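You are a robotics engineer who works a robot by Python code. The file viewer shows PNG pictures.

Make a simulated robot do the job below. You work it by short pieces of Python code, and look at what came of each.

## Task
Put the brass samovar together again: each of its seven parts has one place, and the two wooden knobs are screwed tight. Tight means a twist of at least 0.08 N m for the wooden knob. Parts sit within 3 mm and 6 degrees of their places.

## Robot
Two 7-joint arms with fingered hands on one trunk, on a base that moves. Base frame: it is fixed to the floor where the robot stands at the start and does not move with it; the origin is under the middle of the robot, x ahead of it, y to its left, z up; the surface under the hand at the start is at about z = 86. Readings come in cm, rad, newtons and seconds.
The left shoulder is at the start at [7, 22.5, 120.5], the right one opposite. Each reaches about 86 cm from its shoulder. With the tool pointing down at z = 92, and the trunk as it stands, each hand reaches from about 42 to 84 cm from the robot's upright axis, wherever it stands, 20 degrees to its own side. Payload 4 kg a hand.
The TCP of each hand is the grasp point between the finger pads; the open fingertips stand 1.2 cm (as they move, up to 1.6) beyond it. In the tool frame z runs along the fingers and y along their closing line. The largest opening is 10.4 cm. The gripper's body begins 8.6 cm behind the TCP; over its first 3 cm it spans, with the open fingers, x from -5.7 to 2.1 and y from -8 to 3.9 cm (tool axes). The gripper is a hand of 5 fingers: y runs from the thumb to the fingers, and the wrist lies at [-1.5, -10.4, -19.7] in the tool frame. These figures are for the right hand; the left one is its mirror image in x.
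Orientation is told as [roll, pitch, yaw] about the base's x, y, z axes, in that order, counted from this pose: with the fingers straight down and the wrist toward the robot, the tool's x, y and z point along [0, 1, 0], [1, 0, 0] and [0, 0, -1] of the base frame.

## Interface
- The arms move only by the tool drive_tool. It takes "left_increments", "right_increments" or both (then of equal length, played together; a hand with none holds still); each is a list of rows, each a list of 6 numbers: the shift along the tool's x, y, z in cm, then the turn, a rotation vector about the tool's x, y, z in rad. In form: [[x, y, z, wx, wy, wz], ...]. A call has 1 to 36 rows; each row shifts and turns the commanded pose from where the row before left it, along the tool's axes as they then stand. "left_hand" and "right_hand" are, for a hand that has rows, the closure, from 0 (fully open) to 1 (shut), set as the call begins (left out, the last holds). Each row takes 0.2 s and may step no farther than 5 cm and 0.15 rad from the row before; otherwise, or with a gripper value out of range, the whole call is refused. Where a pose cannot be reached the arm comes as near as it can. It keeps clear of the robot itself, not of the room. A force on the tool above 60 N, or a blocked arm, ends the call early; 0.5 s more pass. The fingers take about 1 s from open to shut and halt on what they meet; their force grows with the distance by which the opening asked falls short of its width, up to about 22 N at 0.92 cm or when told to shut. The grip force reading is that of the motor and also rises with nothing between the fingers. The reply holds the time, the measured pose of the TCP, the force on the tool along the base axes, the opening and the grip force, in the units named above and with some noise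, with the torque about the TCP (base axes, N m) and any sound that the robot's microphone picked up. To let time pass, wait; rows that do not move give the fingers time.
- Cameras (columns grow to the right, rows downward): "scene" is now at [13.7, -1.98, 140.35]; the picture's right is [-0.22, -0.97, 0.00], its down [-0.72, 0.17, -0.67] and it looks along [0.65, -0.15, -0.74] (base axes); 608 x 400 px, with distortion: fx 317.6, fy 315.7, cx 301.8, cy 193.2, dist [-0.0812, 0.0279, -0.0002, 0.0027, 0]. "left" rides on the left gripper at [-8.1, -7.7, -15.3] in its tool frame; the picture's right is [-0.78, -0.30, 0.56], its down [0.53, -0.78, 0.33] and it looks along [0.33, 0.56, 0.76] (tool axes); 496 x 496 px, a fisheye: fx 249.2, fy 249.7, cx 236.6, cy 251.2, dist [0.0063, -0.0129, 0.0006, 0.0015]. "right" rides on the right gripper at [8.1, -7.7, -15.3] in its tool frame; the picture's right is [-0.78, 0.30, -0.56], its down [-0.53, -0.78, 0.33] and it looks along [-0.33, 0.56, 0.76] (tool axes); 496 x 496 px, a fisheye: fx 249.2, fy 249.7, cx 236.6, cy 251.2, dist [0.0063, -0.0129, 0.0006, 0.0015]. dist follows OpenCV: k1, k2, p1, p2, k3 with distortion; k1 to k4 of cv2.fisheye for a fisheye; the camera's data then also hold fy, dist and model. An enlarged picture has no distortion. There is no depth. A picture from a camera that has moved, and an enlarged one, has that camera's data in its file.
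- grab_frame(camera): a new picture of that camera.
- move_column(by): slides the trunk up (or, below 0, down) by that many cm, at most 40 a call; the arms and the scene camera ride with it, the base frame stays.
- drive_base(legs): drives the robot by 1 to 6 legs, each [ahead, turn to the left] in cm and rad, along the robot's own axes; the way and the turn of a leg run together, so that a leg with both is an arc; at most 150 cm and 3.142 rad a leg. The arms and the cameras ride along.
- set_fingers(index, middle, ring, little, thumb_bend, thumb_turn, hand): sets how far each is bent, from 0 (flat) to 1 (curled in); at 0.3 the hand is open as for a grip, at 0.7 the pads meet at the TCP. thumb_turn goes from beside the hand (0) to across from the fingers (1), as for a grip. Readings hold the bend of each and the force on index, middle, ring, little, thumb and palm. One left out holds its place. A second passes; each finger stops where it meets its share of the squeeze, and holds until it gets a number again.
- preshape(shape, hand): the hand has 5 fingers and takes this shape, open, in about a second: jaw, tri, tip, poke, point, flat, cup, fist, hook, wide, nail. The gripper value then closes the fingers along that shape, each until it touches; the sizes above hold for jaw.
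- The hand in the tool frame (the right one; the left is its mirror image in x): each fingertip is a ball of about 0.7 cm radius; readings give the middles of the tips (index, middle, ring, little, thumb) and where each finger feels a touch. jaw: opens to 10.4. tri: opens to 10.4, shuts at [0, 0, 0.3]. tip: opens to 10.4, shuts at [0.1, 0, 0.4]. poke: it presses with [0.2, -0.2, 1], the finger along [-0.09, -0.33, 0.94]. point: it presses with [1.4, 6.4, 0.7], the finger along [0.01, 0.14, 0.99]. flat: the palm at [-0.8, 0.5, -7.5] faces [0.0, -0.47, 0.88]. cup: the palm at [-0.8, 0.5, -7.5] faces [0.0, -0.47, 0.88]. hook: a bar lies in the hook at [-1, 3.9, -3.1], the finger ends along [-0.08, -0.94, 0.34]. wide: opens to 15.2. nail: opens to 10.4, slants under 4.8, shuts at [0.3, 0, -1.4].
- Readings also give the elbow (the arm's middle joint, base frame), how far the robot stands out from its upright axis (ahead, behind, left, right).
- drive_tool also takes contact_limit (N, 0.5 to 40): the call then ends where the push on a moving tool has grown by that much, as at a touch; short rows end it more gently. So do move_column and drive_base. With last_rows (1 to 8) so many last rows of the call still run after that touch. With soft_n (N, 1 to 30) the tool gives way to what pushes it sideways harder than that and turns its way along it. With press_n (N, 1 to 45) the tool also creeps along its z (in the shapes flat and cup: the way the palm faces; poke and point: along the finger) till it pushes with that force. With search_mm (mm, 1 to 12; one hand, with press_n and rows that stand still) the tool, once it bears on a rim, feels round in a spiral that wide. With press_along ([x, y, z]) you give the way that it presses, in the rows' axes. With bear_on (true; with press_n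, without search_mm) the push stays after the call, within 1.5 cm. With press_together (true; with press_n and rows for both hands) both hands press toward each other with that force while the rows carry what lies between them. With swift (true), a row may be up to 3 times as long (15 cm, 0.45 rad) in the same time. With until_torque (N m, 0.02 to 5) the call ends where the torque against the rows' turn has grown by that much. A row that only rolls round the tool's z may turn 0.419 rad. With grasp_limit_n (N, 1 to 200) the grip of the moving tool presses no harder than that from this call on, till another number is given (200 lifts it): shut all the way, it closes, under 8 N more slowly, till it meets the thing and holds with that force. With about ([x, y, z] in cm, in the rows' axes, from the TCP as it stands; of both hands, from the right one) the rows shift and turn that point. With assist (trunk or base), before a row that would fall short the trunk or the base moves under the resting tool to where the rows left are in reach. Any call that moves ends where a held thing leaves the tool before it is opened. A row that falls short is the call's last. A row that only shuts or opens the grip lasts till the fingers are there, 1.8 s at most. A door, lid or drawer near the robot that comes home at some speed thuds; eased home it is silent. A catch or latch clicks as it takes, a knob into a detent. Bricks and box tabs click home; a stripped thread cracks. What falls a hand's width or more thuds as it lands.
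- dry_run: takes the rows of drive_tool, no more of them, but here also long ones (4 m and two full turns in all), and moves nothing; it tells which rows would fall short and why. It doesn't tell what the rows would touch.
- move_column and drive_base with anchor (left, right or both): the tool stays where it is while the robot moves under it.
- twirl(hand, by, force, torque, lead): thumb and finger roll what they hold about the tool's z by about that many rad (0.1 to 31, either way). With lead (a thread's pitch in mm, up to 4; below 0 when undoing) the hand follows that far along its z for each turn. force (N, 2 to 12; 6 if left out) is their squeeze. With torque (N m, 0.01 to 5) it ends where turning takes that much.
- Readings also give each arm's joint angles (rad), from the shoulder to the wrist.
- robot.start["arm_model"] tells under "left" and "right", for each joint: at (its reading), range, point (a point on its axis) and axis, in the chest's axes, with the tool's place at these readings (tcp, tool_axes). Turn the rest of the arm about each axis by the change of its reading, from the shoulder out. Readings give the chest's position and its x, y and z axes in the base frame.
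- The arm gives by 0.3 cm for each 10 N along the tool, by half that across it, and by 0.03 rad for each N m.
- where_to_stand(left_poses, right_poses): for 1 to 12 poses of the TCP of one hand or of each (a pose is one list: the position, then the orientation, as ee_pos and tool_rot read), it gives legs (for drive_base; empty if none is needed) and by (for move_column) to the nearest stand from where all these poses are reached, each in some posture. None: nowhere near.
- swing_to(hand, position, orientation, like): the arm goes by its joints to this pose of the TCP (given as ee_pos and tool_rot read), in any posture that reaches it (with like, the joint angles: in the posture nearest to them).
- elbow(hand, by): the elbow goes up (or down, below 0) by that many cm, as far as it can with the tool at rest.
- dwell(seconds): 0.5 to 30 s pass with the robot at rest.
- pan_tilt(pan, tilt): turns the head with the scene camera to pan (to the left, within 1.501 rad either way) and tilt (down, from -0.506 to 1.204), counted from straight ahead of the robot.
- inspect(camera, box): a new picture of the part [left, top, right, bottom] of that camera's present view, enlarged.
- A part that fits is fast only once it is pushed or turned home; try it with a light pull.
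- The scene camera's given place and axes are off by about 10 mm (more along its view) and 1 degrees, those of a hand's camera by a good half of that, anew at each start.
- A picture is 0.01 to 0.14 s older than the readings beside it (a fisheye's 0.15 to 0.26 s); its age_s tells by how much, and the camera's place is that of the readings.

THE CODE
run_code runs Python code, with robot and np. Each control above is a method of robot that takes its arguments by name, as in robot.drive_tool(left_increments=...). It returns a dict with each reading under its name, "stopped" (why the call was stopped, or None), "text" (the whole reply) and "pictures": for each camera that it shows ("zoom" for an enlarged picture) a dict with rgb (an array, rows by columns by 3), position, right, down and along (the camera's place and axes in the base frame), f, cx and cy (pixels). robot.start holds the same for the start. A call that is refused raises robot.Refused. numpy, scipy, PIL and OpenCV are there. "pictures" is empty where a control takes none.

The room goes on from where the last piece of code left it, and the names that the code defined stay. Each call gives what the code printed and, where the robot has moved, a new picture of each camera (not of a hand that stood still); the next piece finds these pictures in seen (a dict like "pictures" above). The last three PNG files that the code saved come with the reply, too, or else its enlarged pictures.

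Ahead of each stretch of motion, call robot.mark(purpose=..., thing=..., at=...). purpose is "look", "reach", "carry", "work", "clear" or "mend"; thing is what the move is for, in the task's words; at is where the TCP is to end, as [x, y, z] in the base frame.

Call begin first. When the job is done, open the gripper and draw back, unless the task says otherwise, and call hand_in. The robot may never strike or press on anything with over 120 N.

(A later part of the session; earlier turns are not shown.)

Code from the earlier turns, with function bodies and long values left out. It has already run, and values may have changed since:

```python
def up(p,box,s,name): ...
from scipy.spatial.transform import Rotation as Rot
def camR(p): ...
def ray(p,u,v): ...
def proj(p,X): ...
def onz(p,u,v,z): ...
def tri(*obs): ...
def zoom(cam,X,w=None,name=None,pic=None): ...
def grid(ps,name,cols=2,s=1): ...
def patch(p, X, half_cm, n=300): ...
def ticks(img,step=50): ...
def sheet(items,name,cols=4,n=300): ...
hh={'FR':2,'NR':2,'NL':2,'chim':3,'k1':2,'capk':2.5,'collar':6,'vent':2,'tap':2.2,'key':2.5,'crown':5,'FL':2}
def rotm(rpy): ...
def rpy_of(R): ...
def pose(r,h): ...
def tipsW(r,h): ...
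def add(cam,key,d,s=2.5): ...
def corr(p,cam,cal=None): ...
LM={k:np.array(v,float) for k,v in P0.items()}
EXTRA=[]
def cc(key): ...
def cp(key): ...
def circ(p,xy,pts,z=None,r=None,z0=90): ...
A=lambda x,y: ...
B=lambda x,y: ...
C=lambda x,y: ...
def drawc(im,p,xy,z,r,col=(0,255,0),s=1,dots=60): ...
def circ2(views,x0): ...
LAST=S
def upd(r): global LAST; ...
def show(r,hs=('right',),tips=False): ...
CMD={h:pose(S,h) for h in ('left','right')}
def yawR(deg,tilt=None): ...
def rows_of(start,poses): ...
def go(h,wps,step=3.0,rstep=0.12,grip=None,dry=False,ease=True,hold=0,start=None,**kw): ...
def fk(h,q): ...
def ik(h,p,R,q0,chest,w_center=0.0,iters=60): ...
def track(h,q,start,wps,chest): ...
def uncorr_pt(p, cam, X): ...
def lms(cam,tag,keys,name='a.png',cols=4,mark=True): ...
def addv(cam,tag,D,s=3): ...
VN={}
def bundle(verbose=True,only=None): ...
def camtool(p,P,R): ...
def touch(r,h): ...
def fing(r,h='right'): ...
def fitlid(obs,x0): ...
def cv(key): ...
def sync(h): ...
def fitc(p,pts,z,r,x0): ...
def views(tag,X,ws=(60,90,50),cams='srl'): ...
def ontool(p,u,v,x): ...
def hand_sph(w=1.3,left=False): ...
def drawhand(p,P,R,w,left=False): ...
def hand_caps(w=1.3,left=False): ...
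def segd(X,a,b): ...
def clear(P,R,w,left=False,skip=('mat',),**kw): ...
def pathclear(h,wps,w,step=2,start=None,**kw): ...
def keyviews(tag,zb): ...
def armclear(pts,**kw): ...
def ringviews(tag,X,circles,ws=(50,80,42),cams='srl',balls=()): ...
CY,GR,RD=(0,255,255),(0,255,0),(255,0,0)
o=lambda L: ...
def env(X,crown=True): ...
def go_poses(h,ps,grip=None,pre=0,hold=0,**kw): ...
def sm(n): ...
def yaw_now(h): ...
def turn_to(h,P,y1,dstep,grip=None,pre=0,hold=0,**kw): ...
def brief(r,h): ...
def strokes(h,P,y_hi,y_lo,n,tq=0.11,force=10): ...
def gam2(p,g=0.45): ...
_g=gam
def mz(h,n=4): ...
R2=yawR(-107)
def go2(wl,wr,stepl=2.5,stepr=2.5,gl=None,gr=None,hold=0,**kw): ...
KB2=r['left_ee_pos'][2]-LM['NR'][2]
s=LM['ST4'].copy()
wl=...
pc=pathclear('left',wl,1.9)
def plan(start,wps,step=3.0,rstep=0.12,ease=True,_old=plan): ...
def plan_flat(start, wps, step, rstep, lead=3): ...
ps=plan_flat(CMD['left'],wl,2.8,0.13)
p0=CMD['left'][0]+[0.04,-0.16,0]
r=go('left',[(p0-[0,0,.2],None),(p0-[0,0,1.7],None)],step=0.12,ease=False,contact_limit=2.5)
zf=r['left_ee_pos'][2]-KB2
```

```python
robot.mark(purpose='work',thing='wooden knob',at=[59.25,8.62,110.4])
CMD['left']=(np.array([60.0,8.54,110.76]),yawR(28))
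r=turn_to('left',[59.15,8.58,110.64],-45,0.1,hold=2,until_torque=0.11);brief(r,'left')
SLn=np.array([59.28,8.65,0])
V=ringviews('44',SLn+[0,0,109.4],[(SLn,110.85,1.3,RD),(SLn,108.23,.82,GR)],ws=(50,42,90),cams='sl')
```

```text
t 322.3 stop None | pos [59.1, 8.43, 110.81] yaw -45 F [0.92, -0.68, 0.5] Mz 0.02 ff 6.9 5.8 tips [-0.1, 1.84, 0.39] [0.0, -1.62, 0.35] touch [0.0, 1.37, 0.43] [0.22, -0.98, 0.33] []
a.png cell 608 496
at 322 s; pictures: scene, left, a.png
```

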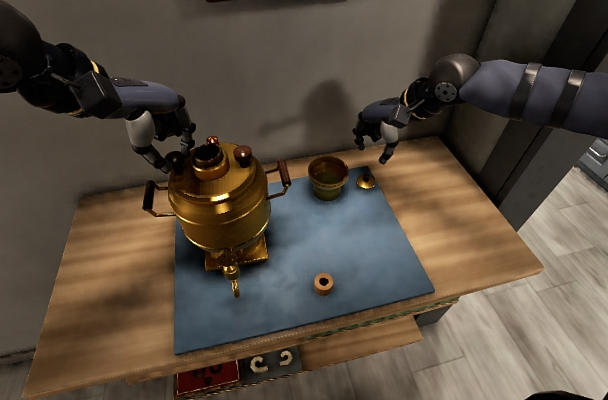

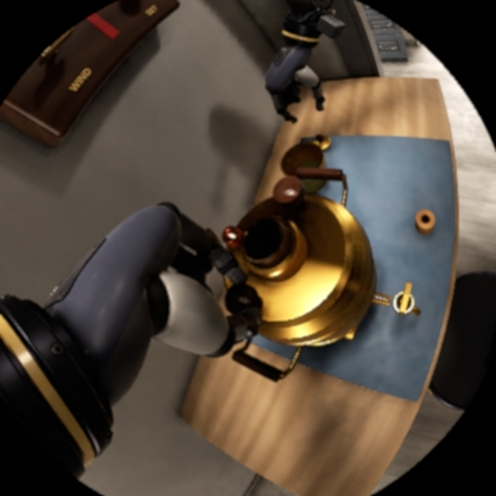

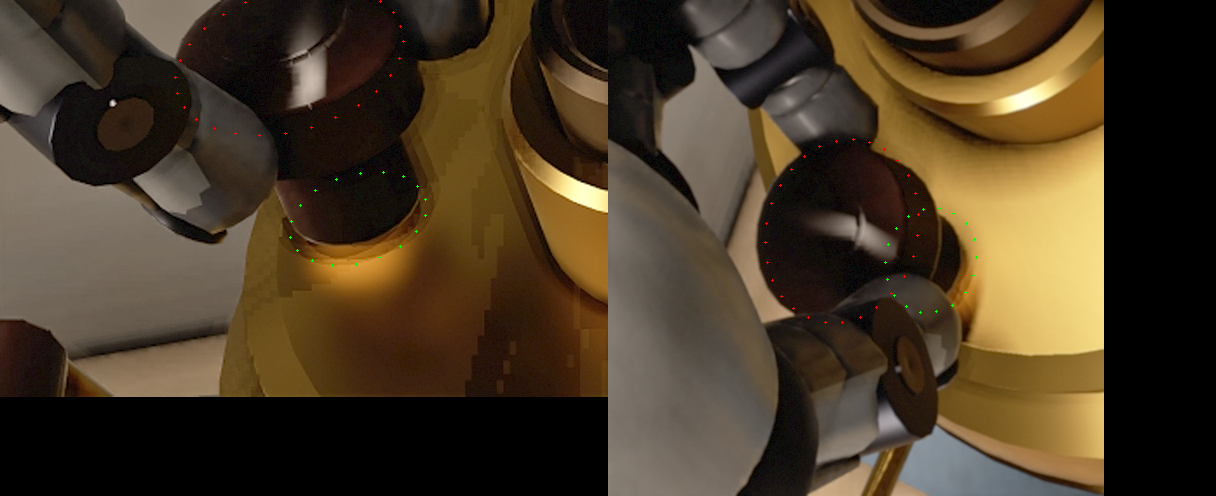

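```python
def newlm(tag,d):
    for k,(v,h) in d.items(): LM[k+tag]=np.array(v,float);hh[k+tag]=h
    return [k+tag for k in d]
ks=newlm('5',dict(C=(LM['C4'],3),KN=([59.2,-.92,110.5],2.4),KL=([59.35,8.6,110.9],2.4),VT=([64.1,3.8,109.8],1.8)))
gam=lambda p,g=.65:_g(p,min(g,.5))
lms('scene','s45',ks,'a.png');lms('left','l45',ks,'b.png')
gam=_g
```

```text
a.png cell 300 300
b.png cell 300 300
at 322 s; pictures: a.png, b.png
```

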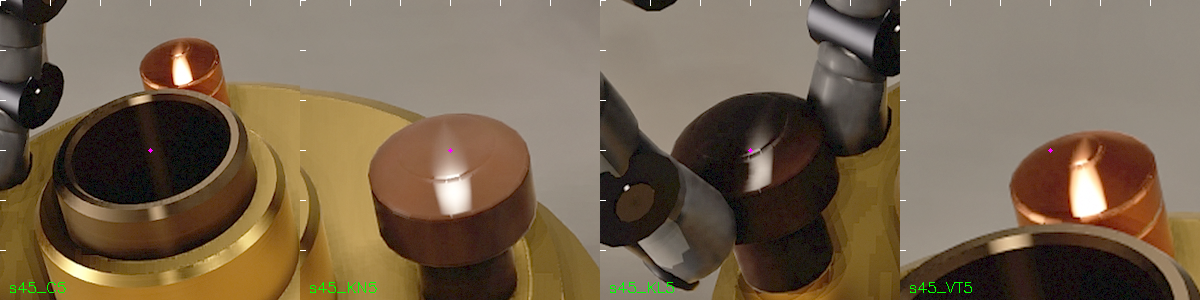

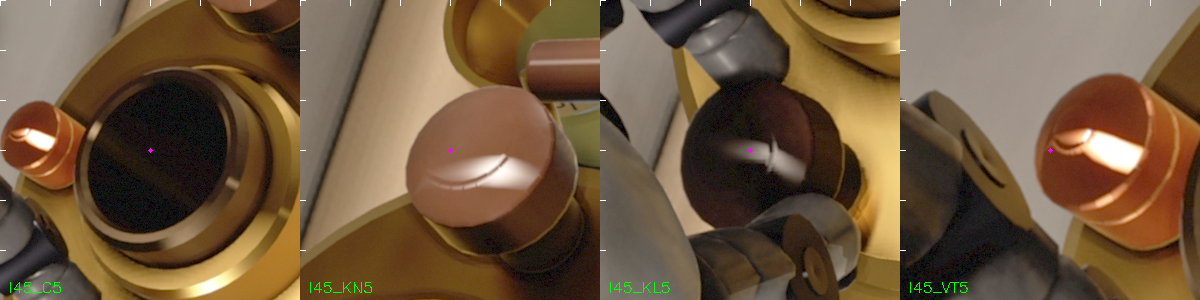

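```python
addv('scene','s45',dict(C5=(152,152),KN5=(150,166),KL5=(147,144),VT5=(184,154)),2.5)
addv('left','l45',dict(C5=(158,157),KN5=(181,157),KL5=(149,154),VT5=(167,133)),3)
EXTRA.append(lambda lm:np.r_[(lm['C5'][2]-lm['chim'][2])/.02,(lm['VT5'][2]-lm['VT4'][2])/.03,(lm['KN5'][2]-lm['KN4'][2])/.03,(lm['C5']-lm['C4'])[:2]/.1])
bundle(only=['C5','KN5','KL5','VT5','KN4','VT4','C4'])
print(VN['l45'],VN['l45'][3:]*1000);print((LM['KN5']+LM['KL5'])/2,np.linalg.norm((LM['KN5']-LM['KL5'])[:2]),np.degrees(np.arctan2(*(LM['KN5']-LM['KL5'])[1::-1])))
print(tipsW(LAST,'left')[[0,4]])
```

```text
rms 0.54
  big r38 VT4 [ 3.06 -0.82]
fix [-1.38 -0.86  0.1  -0.36  0.62 -0.04 -1.83 -0.27  0.11  0.6   0.75 -0.58  0.3   0.29 -1.11 -1.45 -0.08  0.3   0.51  0.35 -0.06 -0.04  0.05  0.13]
scene [-0.16  0.37  0.29] [-0.55 -0.41  0.62]
right [-0.06 -0.24 -0.27] [-0.14 -0.11  0.01]
left [-0.6  -0.1   0.42] [-0.1   0.15  0.35]
C4 [ 59.26   3.86 110.95] [0.06 0.05 0.07]
KN4 [ 58.7   -0.81 110.49] [0.06 0.05 0.08]
VT4 [ 64.13   3.32 109.75] [0.06 0.05 0.08]
C5 [ 59.18   3.87 110.95] [0.09 0.07 0.07]
KN5 [ 58.73  -0.84 110.5 ] [0.1  0.07 0.08]
KL5 [ 59.26   8.63 111.12] [0.17 0.07 0.17]
VT5 [ 64.05   3.47 109.74] [0.11 0.07 0.08]
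[-0.02 -0.03  0.01  0.   -0.   -0.  ] [ 0.91 -0.32 -0.36]
[ 58.99   3.9  110.81] 9.491771726291674 -93.19322769682466
[[ 60.33   7.05 110.43]
 [ 57.96   9.58 110.45]]
at 322 s; pictures: none, as the robot has not moved
```

```python
off=np.array(LAST['left_ee_pos'])-CMD['left'][0];print('meas-cmd',off)
PK2=np.array([59.55,8.68,110.55])
r=turn_to('left',PK2,33,0.115,grip=0.66,pre=2,hold=2);brief(r,'left');print(tipsW(r,'left')[[0,4]].mean(0))
ks=newlm('6',dict(C=(LM['C4'],3),KN=(LM['KN5'],2.4),KL=([59.6,8.63,110.85],2.6),VT=(LM['VT5'],1.8)))
gam=lambda p,g=.65:_g(p,min(g,.5))
lms('scene','s46',ks,'a.png');lms('left','l46',ks,'b.png')
gam=_g
```

```text
meas-cmd [-0.05 -0.15  0.17]
  t 326.4 stop None | pos [59.51, 8.72, 110.8] yaw 33 F [-0.19, -0.13, 0.15] Mz -0.02 ff 0.1 0.1 tips [-0.04, 2.48, 0.41] [0.01, -2.44, 0.27] touch None None []
[ 59.54   8.72 110.46]
a.png cell 300 300
b.png cell 300 300
at 326 s; pictures: scene, left, a.png, b.png
```

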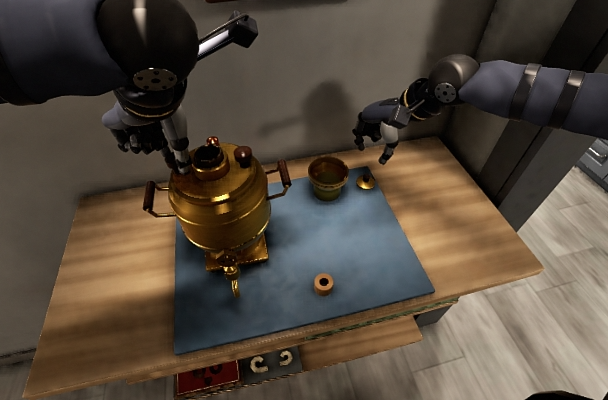

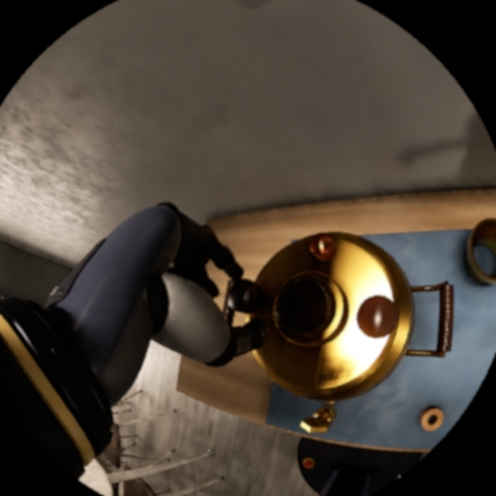

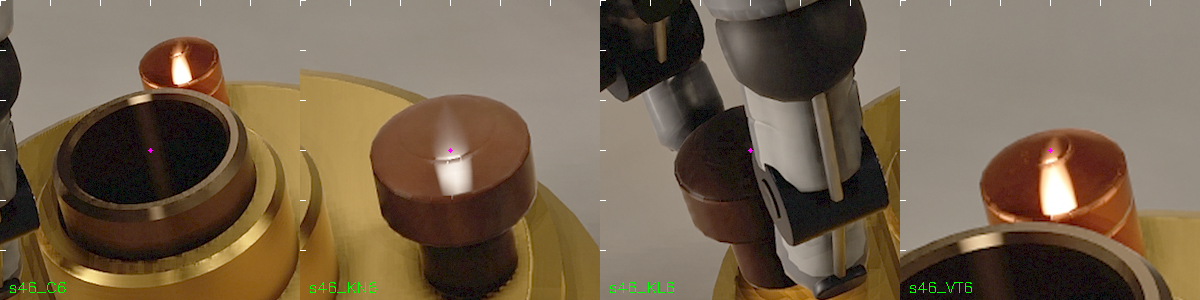

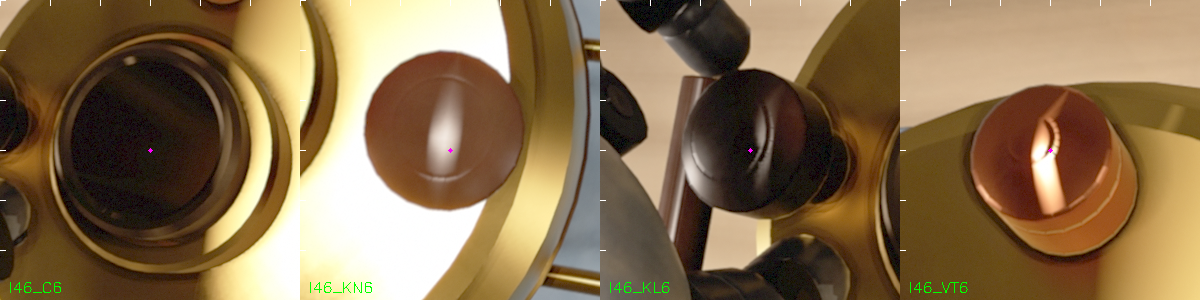

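```python
PK2=np.array([59.6,8.62,110.42])
r=go_poses('left',[(PK2,CMD['left'][1])],grip=1.0,hold=4,grasp_limit_n=10);brief(r,'left')
r=turn_to('left',PK2-[0,0,.08],-45,0.1,until_torque=0.11);brief(r,'left')
PK2=PK2-[0,0,.08]
if not r['stopped']:
    r,why=strokes('left',PK2,33,-45,2);print(why)
```

```text
t 328.6 stop None | pos [59.61, 8.66, 110.57] yaw 33 F [0.19, 0.25, -0.11] Mz 0.0 ff 8.5 8.3 tips [-0.08, 1.71, 0.44] [-0.14, -1.69, 0.23] touch [0.02, 1.33, 0.37] [-0.15, -1.22, 0.22] []
  t 331.8 stop None | pos [59.47, 8.67, 110.43] yaw -45 F [0.3, 0.3, -0.4] Mz 0.02 ff 8.3 8.1 tips [0.01, 1.76, 0.37] [-0.14, -1.69, 0.23] touch [0.02, 1.3, 0.42] [-0.07, -1.23, 0.24] []
  t 337.6 stop None | pos [59.54, 8.56, 110.44] yaw 33 F [0.44, 0.26, 0.04] Mz -0.02 ff 9.7 8.9 tips [-0.02, 1.82, 0.44] [-0.09, -1.79, 0.28] touch [-0.14, 1.34, 0.41] [0.0, -1.2, 0.32] []
  t 340.7 stop None | pos [59.55, 8.66, 110.46] yaw -45 F [-0.4, 0.9, 0.7] Mz 0.03 ff 9.5 9.5 tips [-0.02, 1.82, 0.44] [0.0, -1.8, 0.29] touch [-0.07, 1.28, 0.42] [0.09, -1.2, 0.25] []
  t 346.8 stop None | pos [59.51, 8.58, 110.55] yaw 33 F [0.81, 0.68, 0.0] Mz -0.01 ff 9.6 8.6 tips [0.05, 1.78, 0.44] [-0.03, -1.75, 0.21] touch [0.09, 1.28, 0.46] [-0.12, -1.33, 0.21] []
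  t 350.0 stop None | pos [59.63, 8.6, 110.59] yaw -45 F [0.5, 0.3, 0.1] Mz 0.01 ff 8.9 8.9 tips [-0.05, 1.61, 0.39] [0.0, -1.94, 0.18] touch [-0.02, 1.22, 0.39] [-0.06, -1.29, 0.18] []
more
at 350 s; pictures: scene, left
```

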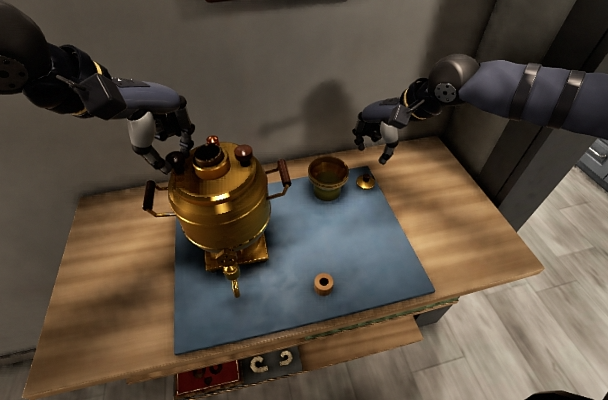

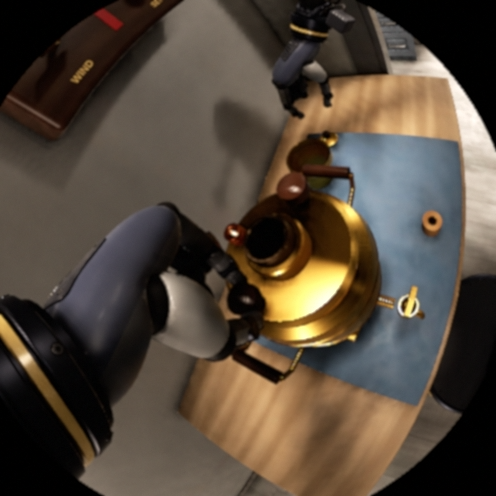

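```python
def knobcheck(tag):
    ims=[]
    for X in ([59.6,8.63],[58.85,-.87]):
        zoom('scene',[X[0],X[1],109.5],45,'s'+tag);p=cv('s'+tag);im=gam(p,.45).copy()
        drawc(im,p,X,110.52,1.3,CY,dots=30);drawc(im,p,X,107.92,.8,GR,dots=20);ims.append(im)
    grid(ims,'a.png',2)
knobcheck('47')
```

```text
a.png cell 608 397
at 350 s; pictures: a.png
```

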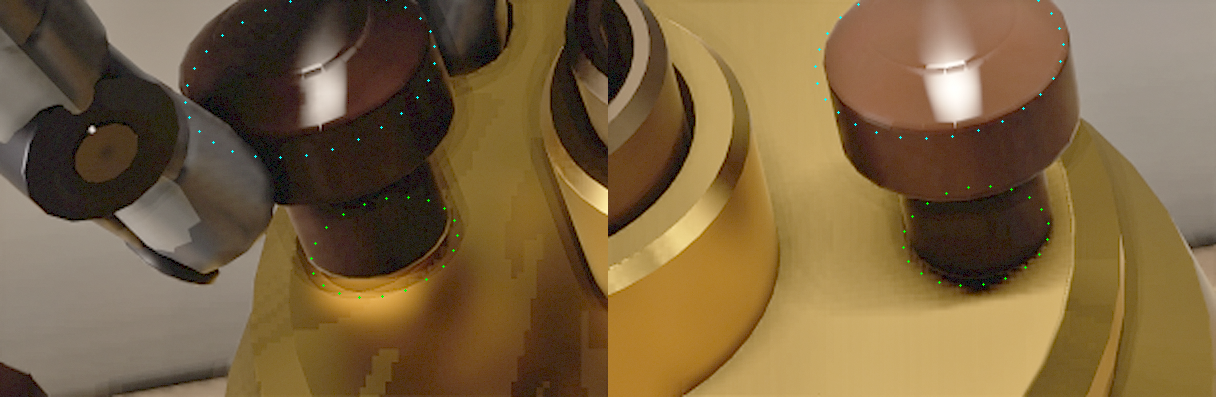

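```python
P_=CMD['left'][0].copy()
r=go('left',[(P_+[0,0,.3],None)],step=.1,ease=False,hold=4,contact_limit=4);brief(r,'left')
knobcheck('48')
r=go('left',[(P_,None)],step=.15,ease=False,hold=1);brief(r,'left')
```

```text
t 351.6 stop None | pos [59.62, 8.53, 110.69] yaw -45 F [-0.07, -0.12, -1.69] Mz 0.03 ff 8.9 8.8 tips [-0.05, 1.61, 0.39] [0.0, -1.94, 0.18] touch [-0.09, 1.25, 0.37] [-0.05, -1.31, 0.2] []
a.png cell 608 397
  t 352.3 stop None | pos [59.57, 8.53, 110.48] yaw -45 F [-0.1, 0.5, -1.8] Mz 0.02 ff 8.8 8.8 tips [-0.05, 1.61, 0.39] [0.0, -1.94, 0.18] touch [-0.07, 1.15, 0.41] [-0.11, -1.27, 0.22] []
at 352 s; pictures: scene, a.png
```

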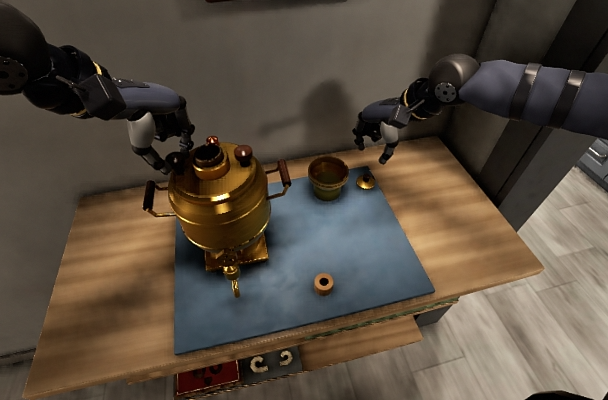

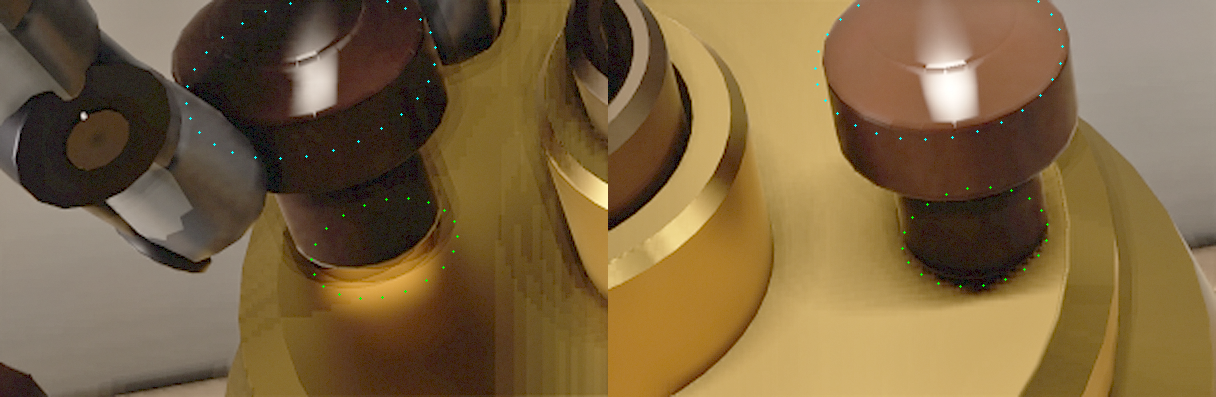

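```python
def strokes(h,P,y_hi,y_lo,n,tq=0.11,force=10):
    P=np.array(P,float)
    for i in range(n):
        r=turn_to(h,P,y_hi,0.125,grip=0.68,pre=2)
        if r['stopped']: brief(r,h);return r,'odd',P
        r=go_poses(h,[CMD[h]],grip=1.0,hold=3,grasp_limit_n=force);brief(r,h)
        f=r[h+'_finger forces'];t=r.get(h+'_touch')
        if min(f[0],f[4])<3 or not t or t[0] is None or t[4] is None or abs(t[0][0])>.35 or abs(t[4][0])>.35: return r,'grip?',P
        P=P-[0,0,.022]
        r=turn_to(h,P,y_lo,0.1,until_torque=tq);brief(r,h)
        if r['stopped']: return r,'stop',P
        f=r[h+'_finger forces'];t=r.get(h+'_touch');tp=r[h+'_fingertips']
        if min(f[0],f[4])<3 or abs(t[0][0]+t[4][0])>.6: return r,'lost?',P
        if r[h+'_moment'][2]>0.065 and abs(tp[0][0]-tp[4][0])>.25: return r,'snug',P
    return r,'more',P
PK2=np.array([59.45,8.66,110.25])
r,why,PK2=strokes('left',PK2,33,-45,5);print(why)
r=upd(robot.dwell(seconds=.5));knobcheck('49')
```

```text
t 358.1 stop None | pos [59.39, 8.64, 110.3] yaw 33 F [0.07, 0.3, 0.08] Mz 0.04 ff 8.7 8.5 tips [0.02, 1.77, 0.4] [-0.03, -1.66, 0.19] touch [-0.13, 1.4, 0.42] [0.02, -1.09, 0.12] []
  t 361.3 stop None | pos [59.19, 8.71, 110.44] yaw -45 F [0.0, 2.5, 0.5] Mz 0.01 ff 7.8 9.4 tips [0.01, 1.77, 0.3] [-0.03, -1.66, 0.19] touch [0.06, 1.44, 0.31] [0.09, -1.25, 0.27] []
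  t 366.6 stop None | pos [59.26, 8.7, 110.43] yaw 33 F [-0.21, -0.16, -0.03] Mz 0.01 ff 7.2 7.3 tips [0.11, 1.82, 0.35] [0.03, -1.75, 0.24] touch [-0.16, 1.35, 0.29] [-0.14, -1.18, 0.23] []
  t 369.7 stop None | pos [59.24, 8.68, 110.46] yaw -45 F [0.0, -0.1, 0.0] Mz 0.01 ff 2.8 2.8 tips [0.0, 1.95, 0.29] [0.03, -1.75, 0.24] touch [-0.07, 1.33, 0.31] [0.04, -1.15, 0.21] []
lost?
a.png cell 608 397
at 370 s; pictures: scene, left, a.png
```

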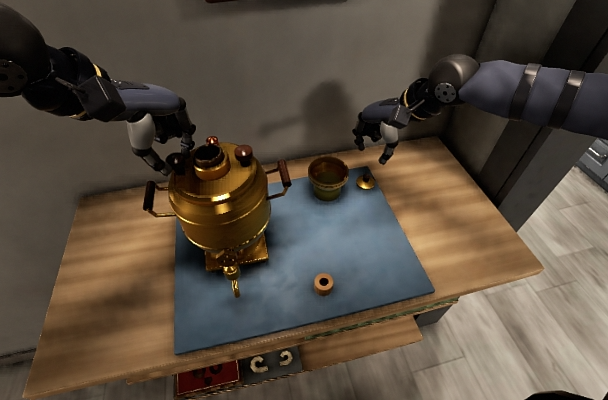

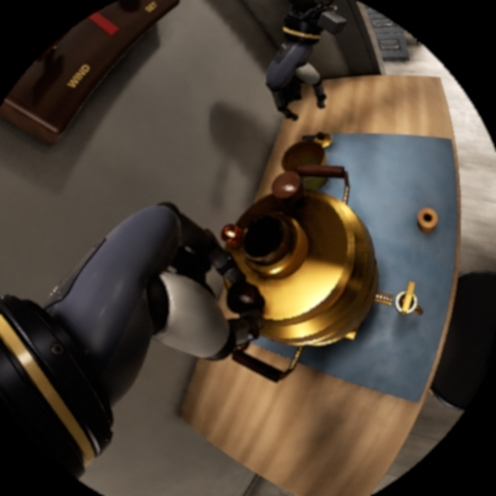

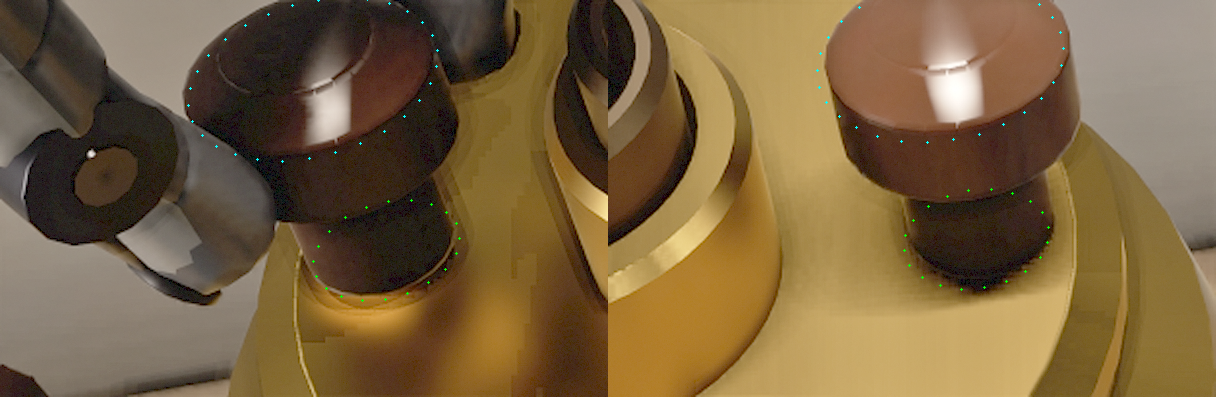

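```python
brief(LAST,'left')
PK2=np.array([59.48,8.63,110.15])
r,why,PK2=strokes('left',PK2,33,-45,5);print(why)
r=upd(robot.dwell(seconds=.5));brief(r,'left');knobcheck('50')
```

```text
t 370.2 stop None | pos [59.24, 8.68, 110.45] yaw -45 F [0.22, 0.27, 0.34] Mz 0.02 ff 2.7 2.9 tips [0.0, 1.95, 0.29] [0.03, -1.75, 0.24] touch [0.11, 1.25, 0.33] [0.01, -1.21, 0.22] []
  t 376.0 stop None | pos [59.35, 8.71, 110.36] yaw 33 F [0.22, 0.73, 0.2] Mz -0.01 ff 9.2 8.0 tips [-0.04, 1.81, 0.45] [0.04, -1.82, 0.17] touch [-0.1, 1.26, 0.41] [0.0, -1.18, 0.25] []
  t 379.2 stop None | pos [59.36, 8.72, 110.34] yaw -45 F [-0.1, 1.3, -0.6] Mz 0.01 ff 8.1 8.5 tips [-0.01, 1.64, 0.36] [0.04, -1.82, 0.17] touch [-0.12, 1.29, 0.39] [0.04, -1.29, 0.21] []
  t 384.5 stop None | pos [59.26, 8.73, 110.29] yaw 33 F [-0.05, -0.39, -0.15] Mz 0.0 ff 8.4 8.6 tips [-0.12, 1.65, 0.37] [0.04, -1.74, 0.26] touch [-0.03, 1.38, 0.4] [-0.01, -1.19, 0.28] []
  t 387.6 stop None | pos [59.36, 8.62, 110.34] yaw -45 F [-0.4, -1.2, -0.3] Mz 0.03 ff 8.3 8.5 tips [0.01, 1.74, 0.38] [0.04, -1.74, 0.26] touch [0.05, 1.3, 0.4] [-0.16, -1.22, 0.37] []
  t 393.2 stop None | pos [59.33, 8.71, 110.47] yaw 33 F [0.64, 0.58, 0.02] Mz 0.04 ff 9.6 8.4 tips [0.05, 1.7, 0.43] [-0.09, -1.8, 0.22] touch [-0.05, 1.31, 0.42] [0.02, -1.3, 0.27] []
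  t 396.4 stop None | pos [59.3, 8.69, 110.46] yaw -45 F [0.0, 0.3, 0.8] Mz 0.03 ff 8.7 9.1 tips [0.05, 1.7, 0.43] [-0.01, -1.79, 0.26] touch [-0.11, 1.17, 0.43] [0.12, -1.33, 0.25] []
  t 402.1 stop None | pos [59.38, 8.78, 110.35] yaw 33 F [0.48, 0.45, 0.13] Mz -0.01 ff 9.7 9.4 tips [0.05, 1.6, 0.41] [-0.01, -1.98, 0.25] touch [0.17, 1.17, 0.36] [-0.03, -1.43, 0.25] []
  t 405.2 stop None | pos [59.45, 8.7, 110.27] yaw -45 F [0.6, 0.1, 0.0] Mz 0.02 ff 4.2 4.5 tips [-0.03, 1.69, 0.37] [0.11, -1.93, 0.28] touch [0.1, 1.23, 0.42] [-0.04, -1.29, 0.33] []
  t 411.0 stop None | pos [59.39, 8.82, 110.4] yaw 33 F [0.02, 0.49, 0.23] Mz 0.08 ff 10.0 9.4 tips [-0.06, 1.68, 0.41] [-0.01, -1.82, 0.28] touch [-0.06, 1.13, 0.43] [-0.04, -1.27, 0.25] []
  t 414.1 stop None | pos [59.4, 8.78, 110.42] yaw -45 F [-0.3, -0.6, 0.8] Mz 0.06 ff 9.8 9.7 tips [-0.06, 1.68, 0.41] [-0.16, -1.77, 0.22] touch [-0.18, 1.21, 0.33] [-0.05, -1.34, 0.31] []
more
  t 414.6 stop None | pos [59.4, 8.77, 110.44] yaw -44 F [-0.06, 0.0, 0.47] Mz 0.02 ff 9.6 9.6 tips [-0.06, 1.68, 0.41] [-0.16, -1.77, 0.22] touch [-0.01, 1.11, 0.42] [-0.16, -1.24, 0.26] []
a.png cell 608 397
at 415 s; pictures: scene, left, a.png
```

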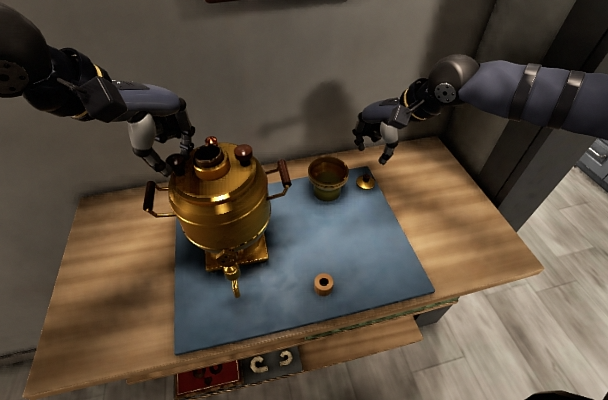

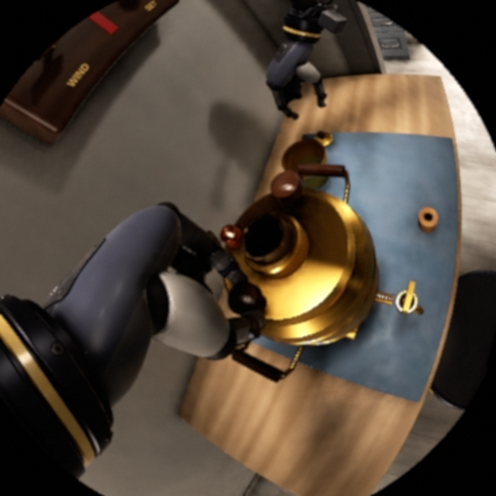

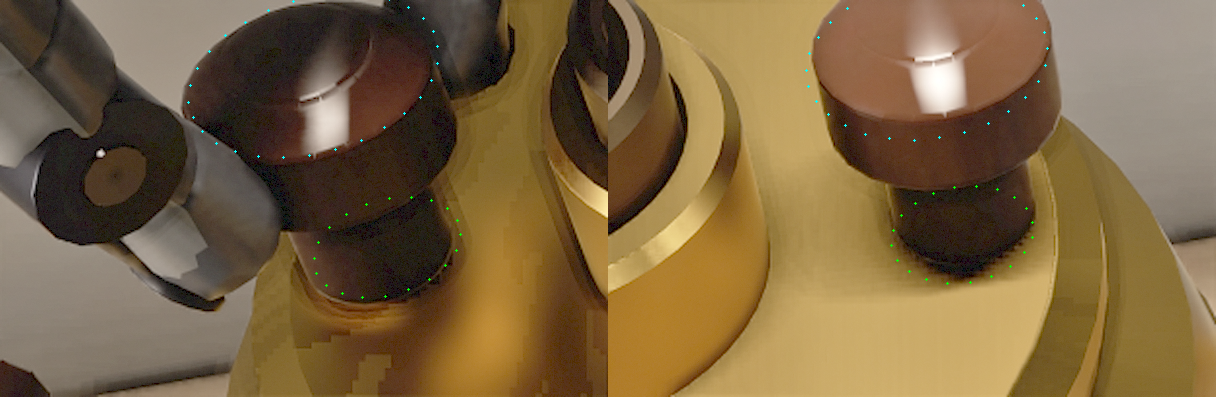

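```python
PK2=np.array([59.45,8.56,109.98])
r,why,PK2=strokes('left',PK2,33,-45,4,force=11);print(why)
```

```text
t 420.3 stop None | pos [59.23, 8.65, 110.32] yaw 33 F [0.82, 0.86, 0.29] Mz 0.01 ff 10.4 9.2 tips [-0.04, 1.8, 0.42] [-0.08, -1.84, 0.38] touch [0.0, 1.34, 0.42] [-0.1, -1.24, 0.37] []
  t 423.6 stop None | pos [59.33, 8.65, 110.27] yaw -45 F [0.1, 0.2, -0.2] Mz 0.01 ff 9.4 9.5 tips [-0.04, 1.8, 0.42] [-0.19, -1.95, 0.27] touch [-0.01, 1.18, 0.37] [-0.21, -1.24, 0.26] []
  t 429.1 stop None | pos [59.34, 8.69, 110.23] yaw 33 F [0.03, -0.19, 0.1] Mz 0.0 ff 10.5 10.5 tips [0.06, 1.65, 0.45] [-0.01, -1.83, 0.42] touch [-0.08, 1.3, 0.44] [-0.04, -1.16, 0.25] []
  t 432.3 stop None | pos [59.38, 8.7, 110.23] yaw -45 F [-0.3, -0.4, 0.1] Mz 0.0 ff 10.1 9.9 tips [0.06, 1.65, 0.45] [-0.09, -1.8, 0.34] touch [-0.15, 1.32, 0.47] [0.04, -1.25, 0.33] []
  t 438.5 stop None | pos [59.37, 8.47, 110.27] yaw 33 F [0.24, 0.33, 0.22] Mz -0.03 ff 9.8 9.6 tips [0.04, 1.77, 0.41] [0.03, -1.85, 0.31] touch [0.15, 1.44, 0.43] [-0.13, -1.27, 0.28] []
  t 442.1 stop None | pos [59.41, 8.56, 110.27] yaw -45 F [0.6, 1.9, 0.8] Mz 0.04 ff 9.0 10.1 tips [-0.03, 1.73, 0.46] [0.02, -1.75, 0.27] touch [0.05, 1.28, 0.45] [-0.02, -1.2, 0.29] []
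  t 448.7 stop None | pos [59.49, 8.55, 110.3] yaw 33 F [1.16, 0.86, 0.42] Mz 0.02 ff 11.4 8.7 tips [-0.03, 1.66, 0.42] [-0.04, -1.78, 0.29] touch [0.02, 1.39, 0.39] [-0.01, -1.22, 0.25] []
  t 451.9 stop stopped in row 8 (left hand): the torque grew by the amount asked; the commanded pose is n | pos [59.35, 8.47, 110.19] yaw -7 F [2.4, -0.9, 0.6] Mz 0.09 ff 11.7 10.4 tips [-0.03, 1.66, 0.42] [-0.22, -1.73, 0.37] touch [-0.04, 1.29, 0.44] [-0.03, -1.23, 0.32] []
stop
at 452 s; pictures: scene, left
```

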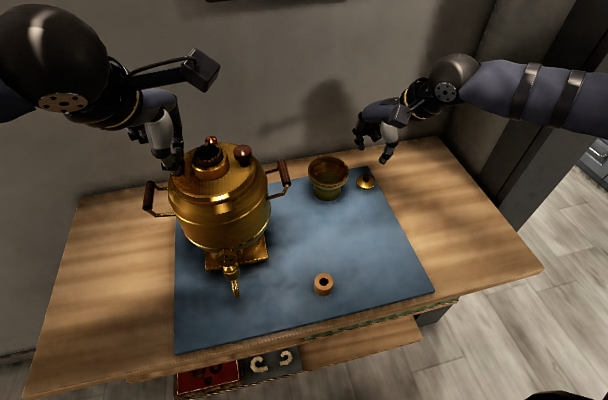

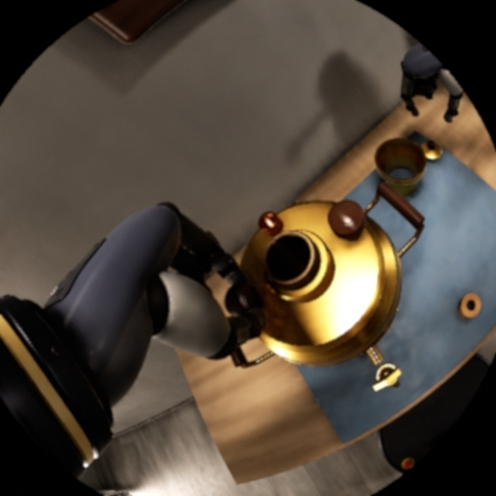

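```python
y0=yaw_now('left');P_=CMD['left'][0].copy()
r=go_poses('left',[(P_,yawR(y0-1.7*i)) for i in range(1,5)],hold=2,until_torque=0.05);brief(r,'left')
m1=r['left_moment'][2]
r=upd(robot.dwell(seconds=.5));brief(r,'left')
```

```text
t 453.5 stop None | pos [59.29, 8.59, 110.4] yaw -14 F [2.61, -0.48, -0.27] Mz 0.16 ff 12.3 9.6 tips [-0.03, 1.66, 0.42] [0.09, -1.8, 0.21] touch [0.05, 1.25, 0.41] [0.13, -1.21, 0.22] []
  t 454.0 stop None | pos [59.29, 8.59, 110.4] yaw -14 F [2.57, 0.17, 0.1] Mz 0.13 ff 12.2 9.6 tips [-0.03, 1.66, 0.42] [0.09, -1.8, 0.21] touch [-0.09, 1.22, 0.43] [0.11, -1.15, 0.13] []
at 454 s; pictures: scene, left
```

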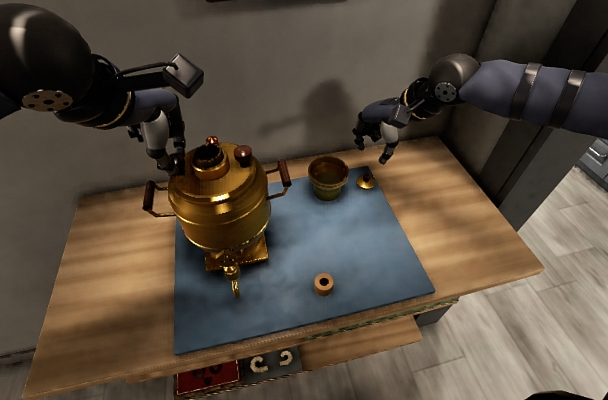

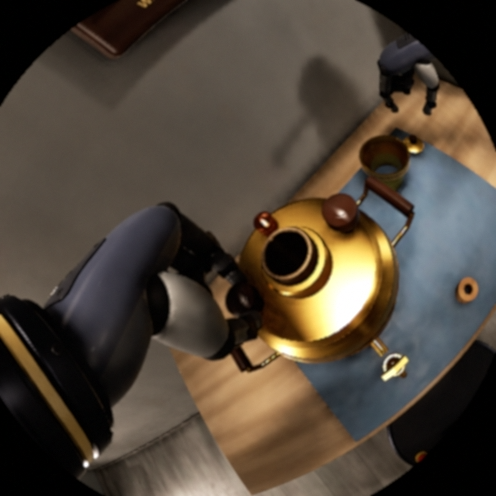

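```python
robot.mark(purpose='clear',thing='wooden knob',at=[59,22,116])
r=go_poses('left',[CMD['left']],grip=0.6,hold=2);brief(r,'left')
sync('right');CMD['right']=(CMD['right'][0],yawR(30))
cpk=LM['capk'].copy();PC=np.array([cpk[0],cpk[1],cpk[2]-0.72+0.35])
wr=[(PC+[0,0,2],yawR(30)),(PC,None)];wl=[(CMD['left'][0]+[0,0,4],None),([59,22,116],yawR(-55))]
print(pathclear('right',wr,2.3),pathclear('left',wl,2.8))
robot.mark(purpose='reach',thing='chimney cap',at=[float(a) for a in PC])
r=go2(wl,wr,2.2,1.0,gr=0.7,hold=3);brief(r,'left');brief(r,'right');print(tipsW(r,'right')[[0,4]],PC)
V=ringviews('51',cpk-[0,0,1],[(cpk,cpk[2]-.3,.8,CY),(cpk,cpk[2]-2.1,2.1,CY)],ws=(55,100,100),cams='sr',balls=tipsW(r,'right')[[0,4]])
ks=newlm('7',dict(C=(LM['C4'],3),KN=([59.25,-.93,110.5],2.4),KL=([59.3,8.63,110.5],2.4),VT=([64.05,3.8,109.78],1.8)))
lms('scene','s52',ks+['NL','NR'],'b.png',3);lms('left','l52',ks,'c.png')
```

```text
t 455.8 stop None | pos [59.32, 8.45, 110.32] yaw -14 F [0.76, 0.13, -0.14] Mz 0.02 ff 0.1 0.0 tips [-0.03, 2.84, 0.35] [0.06, -2.94, 0.3] touch None None []
{'crown': (2.18, [0.4, 3.6, -4.0], [68.3, -26.1, 90.0])} {'body': (1.54, [-0.0, 2.8, 0.4], [59.4, 8.5, 110.7])}
  t 458.7 stop None | pos [59.04, 21.93, 116.09] yaw -55 F [-0.36, 0.08, 0.25] Mz 0.01 ff 0.2 0.1 tips [-0.03, 2.84, 0.35] [0.06, -2.94, 0.3] touch None None []
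  t 458.7 stop None | pos [68.33, -25.97, 89.96] yaw 30 F [-0.09, 0.52, 0.02] Mz -0.01 ff 0.0 0.0 tips [-0.06, 2.21, 0.33] [0.06, -2.34, 0.28] touch None None []
[[ 70.28 -24.92  89.63]
 [ 66.27 -27.09  89.68]] [ 68.34 -26.07  89.96]
a.png cell 608 496
b.png cell 300 300
c.png cell 300 300
at 459 s; pictures: scene, right, left, a.png, b.png, c.png
```

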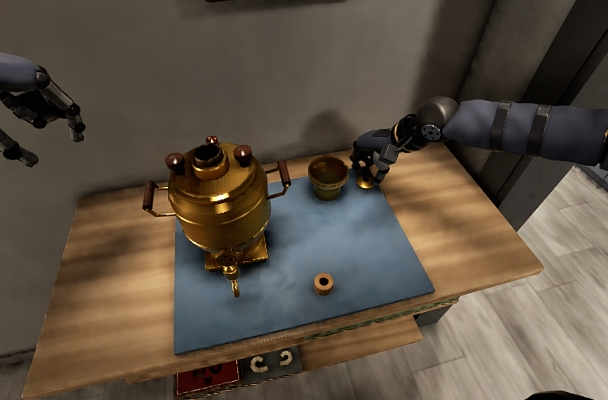

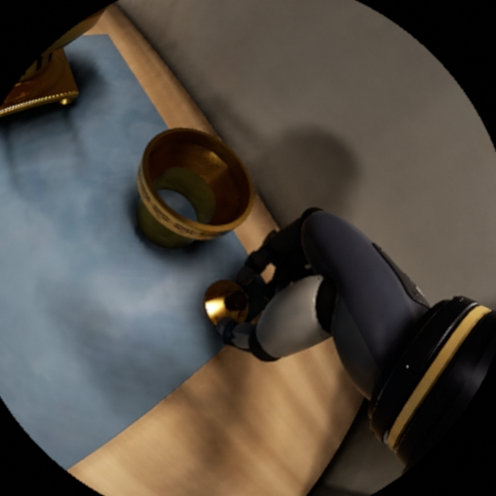

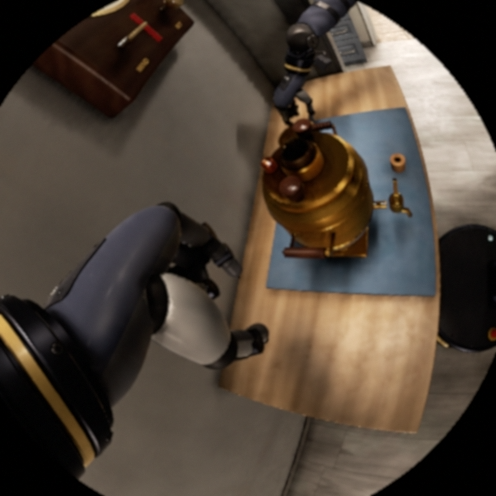

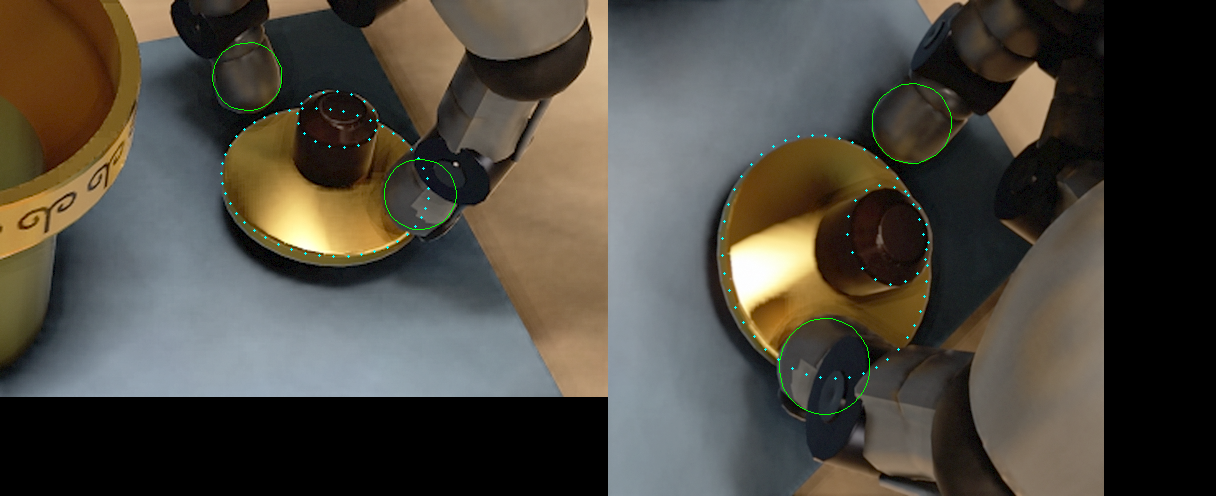

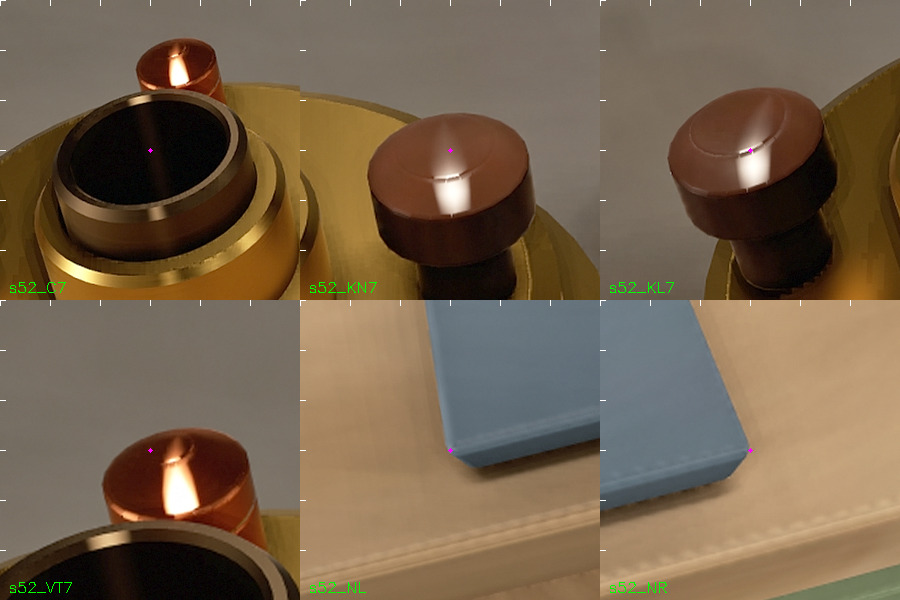

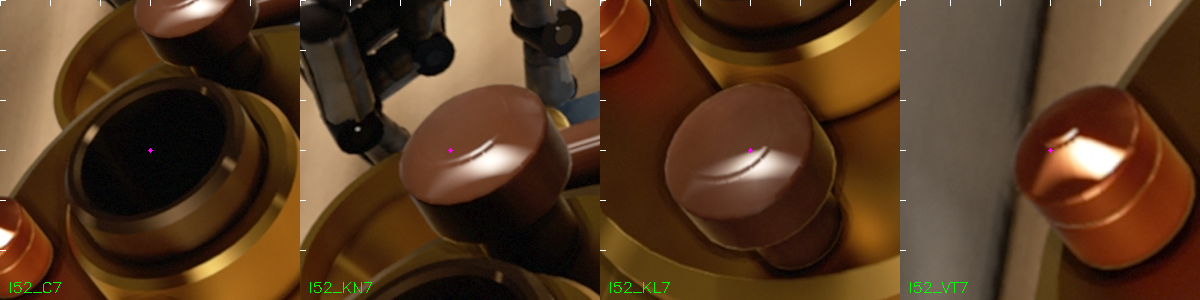

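```python
addv('scene','s52',dict(C7=(150,151),KN7=(149,165),KL7=(147,141),VT7=(175,152),NL=(152,149),NR=(150,150)),2.5)
addv('left','l52',dict(C7=(155,148),KN7=(172,145),KL7=(139,151),VT7=(157,130)),3)
EXTRA.append(lambda lm:np.r_[(lm['C7'][2]-lm['chim'][2])/.02,(lm['VT7'][2]-lm['VT4'][2])/.03])
bundle(only=['C7','KN7','KL7','VT7']);CH=LM['C7'].copy()
print((LM['KN7']+LM['KL7'])/2,np.degrees(np.arctan2(*(LM['KN7']-LM['KL7'])[1::-1])))
p0=CMD['right'][0]+[0.03,-0.06,-0.05]
r=go('right',[(p0,None)],grip=1.0,grasp_limit_n=7,hold=6);brief(r,'right')
CB=r['right_ee_pos'][2]-LM['NR'][2];print('plug bottom below TCP',CB)
robot.mark(purpose='carry',thing='chimney cap',at=[float(CH[0]),float(CH[1]),113.0])
r=go('right',[(p0+[0,0,1.5],None)],step=0.6,hold=2);brief(r,'right')
kk=np.array(r['right_ee_pos']);zb=kk[2]-CB
V=ringviews('53',kk-[0,0,1.3],[(kk,zb+2.85,.8,CY),(kk,zb+1.05,2.1,CY),(kk,zb,1.55,GR)],ws=(55,100,100),cams='sr')
```

```text
rms 0.53
  big r38 VT4 [ 3.08 -0.8 ]
fix [-1.36 -0.87  0.11 -0.37  0.64 -0.11 -1.8  -0.28  0.11  0.61  0.75 -0.57  0.34  0.29 -1.07 -1.45 -0.06  0.3   0.52  0.33 -0.03 -0.05  0.04  0.14]
scene [-0.16  0.37  0.28] [-0.55 -0.41  0.62]
right [-0.06 -0.24 -0.27] [-0.14 -0.11  0.01]
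left [-0.61 -0.1   0.43] [-0.11  0.16  0.34]
C7 [ 59.18   3.87 110.95] [0.08 0.07 0.06]
KN7 [ 58.88  -0.87 110.49] [0.09 0.06 0.09]
KL7 [ 59.46   8.69 110.56] [0.09 0.06 0.09]
VT7 [ 64.     3.52 109.74] [0.08 0.06 0.07]
[ 59.17   3.91 110.53] -93.47448173419777
  t 461.1 stop None | pos [68.37, -25.95, 89.96] yaw 30 F [0.02, -0.11, 0.59] Mz -0.01 ff 6.5 6.6 tips [0.22, 1.17, 0.43] [-0.03, -1.3, 0.35] touch [0.05, 0.82, 0.46] [0.07, -0.86, 0.3] []
plug bottom below TCP 2.7699002490167857
  t 462.4 stop None | pos [68.29, -25.97, 91.48] yaw 30 F [-0.02, 0.29, 0.11] Mz -0.02 ff 7.3 7.3 tips [0.22, 1.17, 0.43] [-0.07, -1.31, 0.41] touch [0.0, 0.7, 0.38] [0.01, -0.81, 0.35] []
a.png cell 608 496
at 462 s; pictures: scene, right, a.png
```

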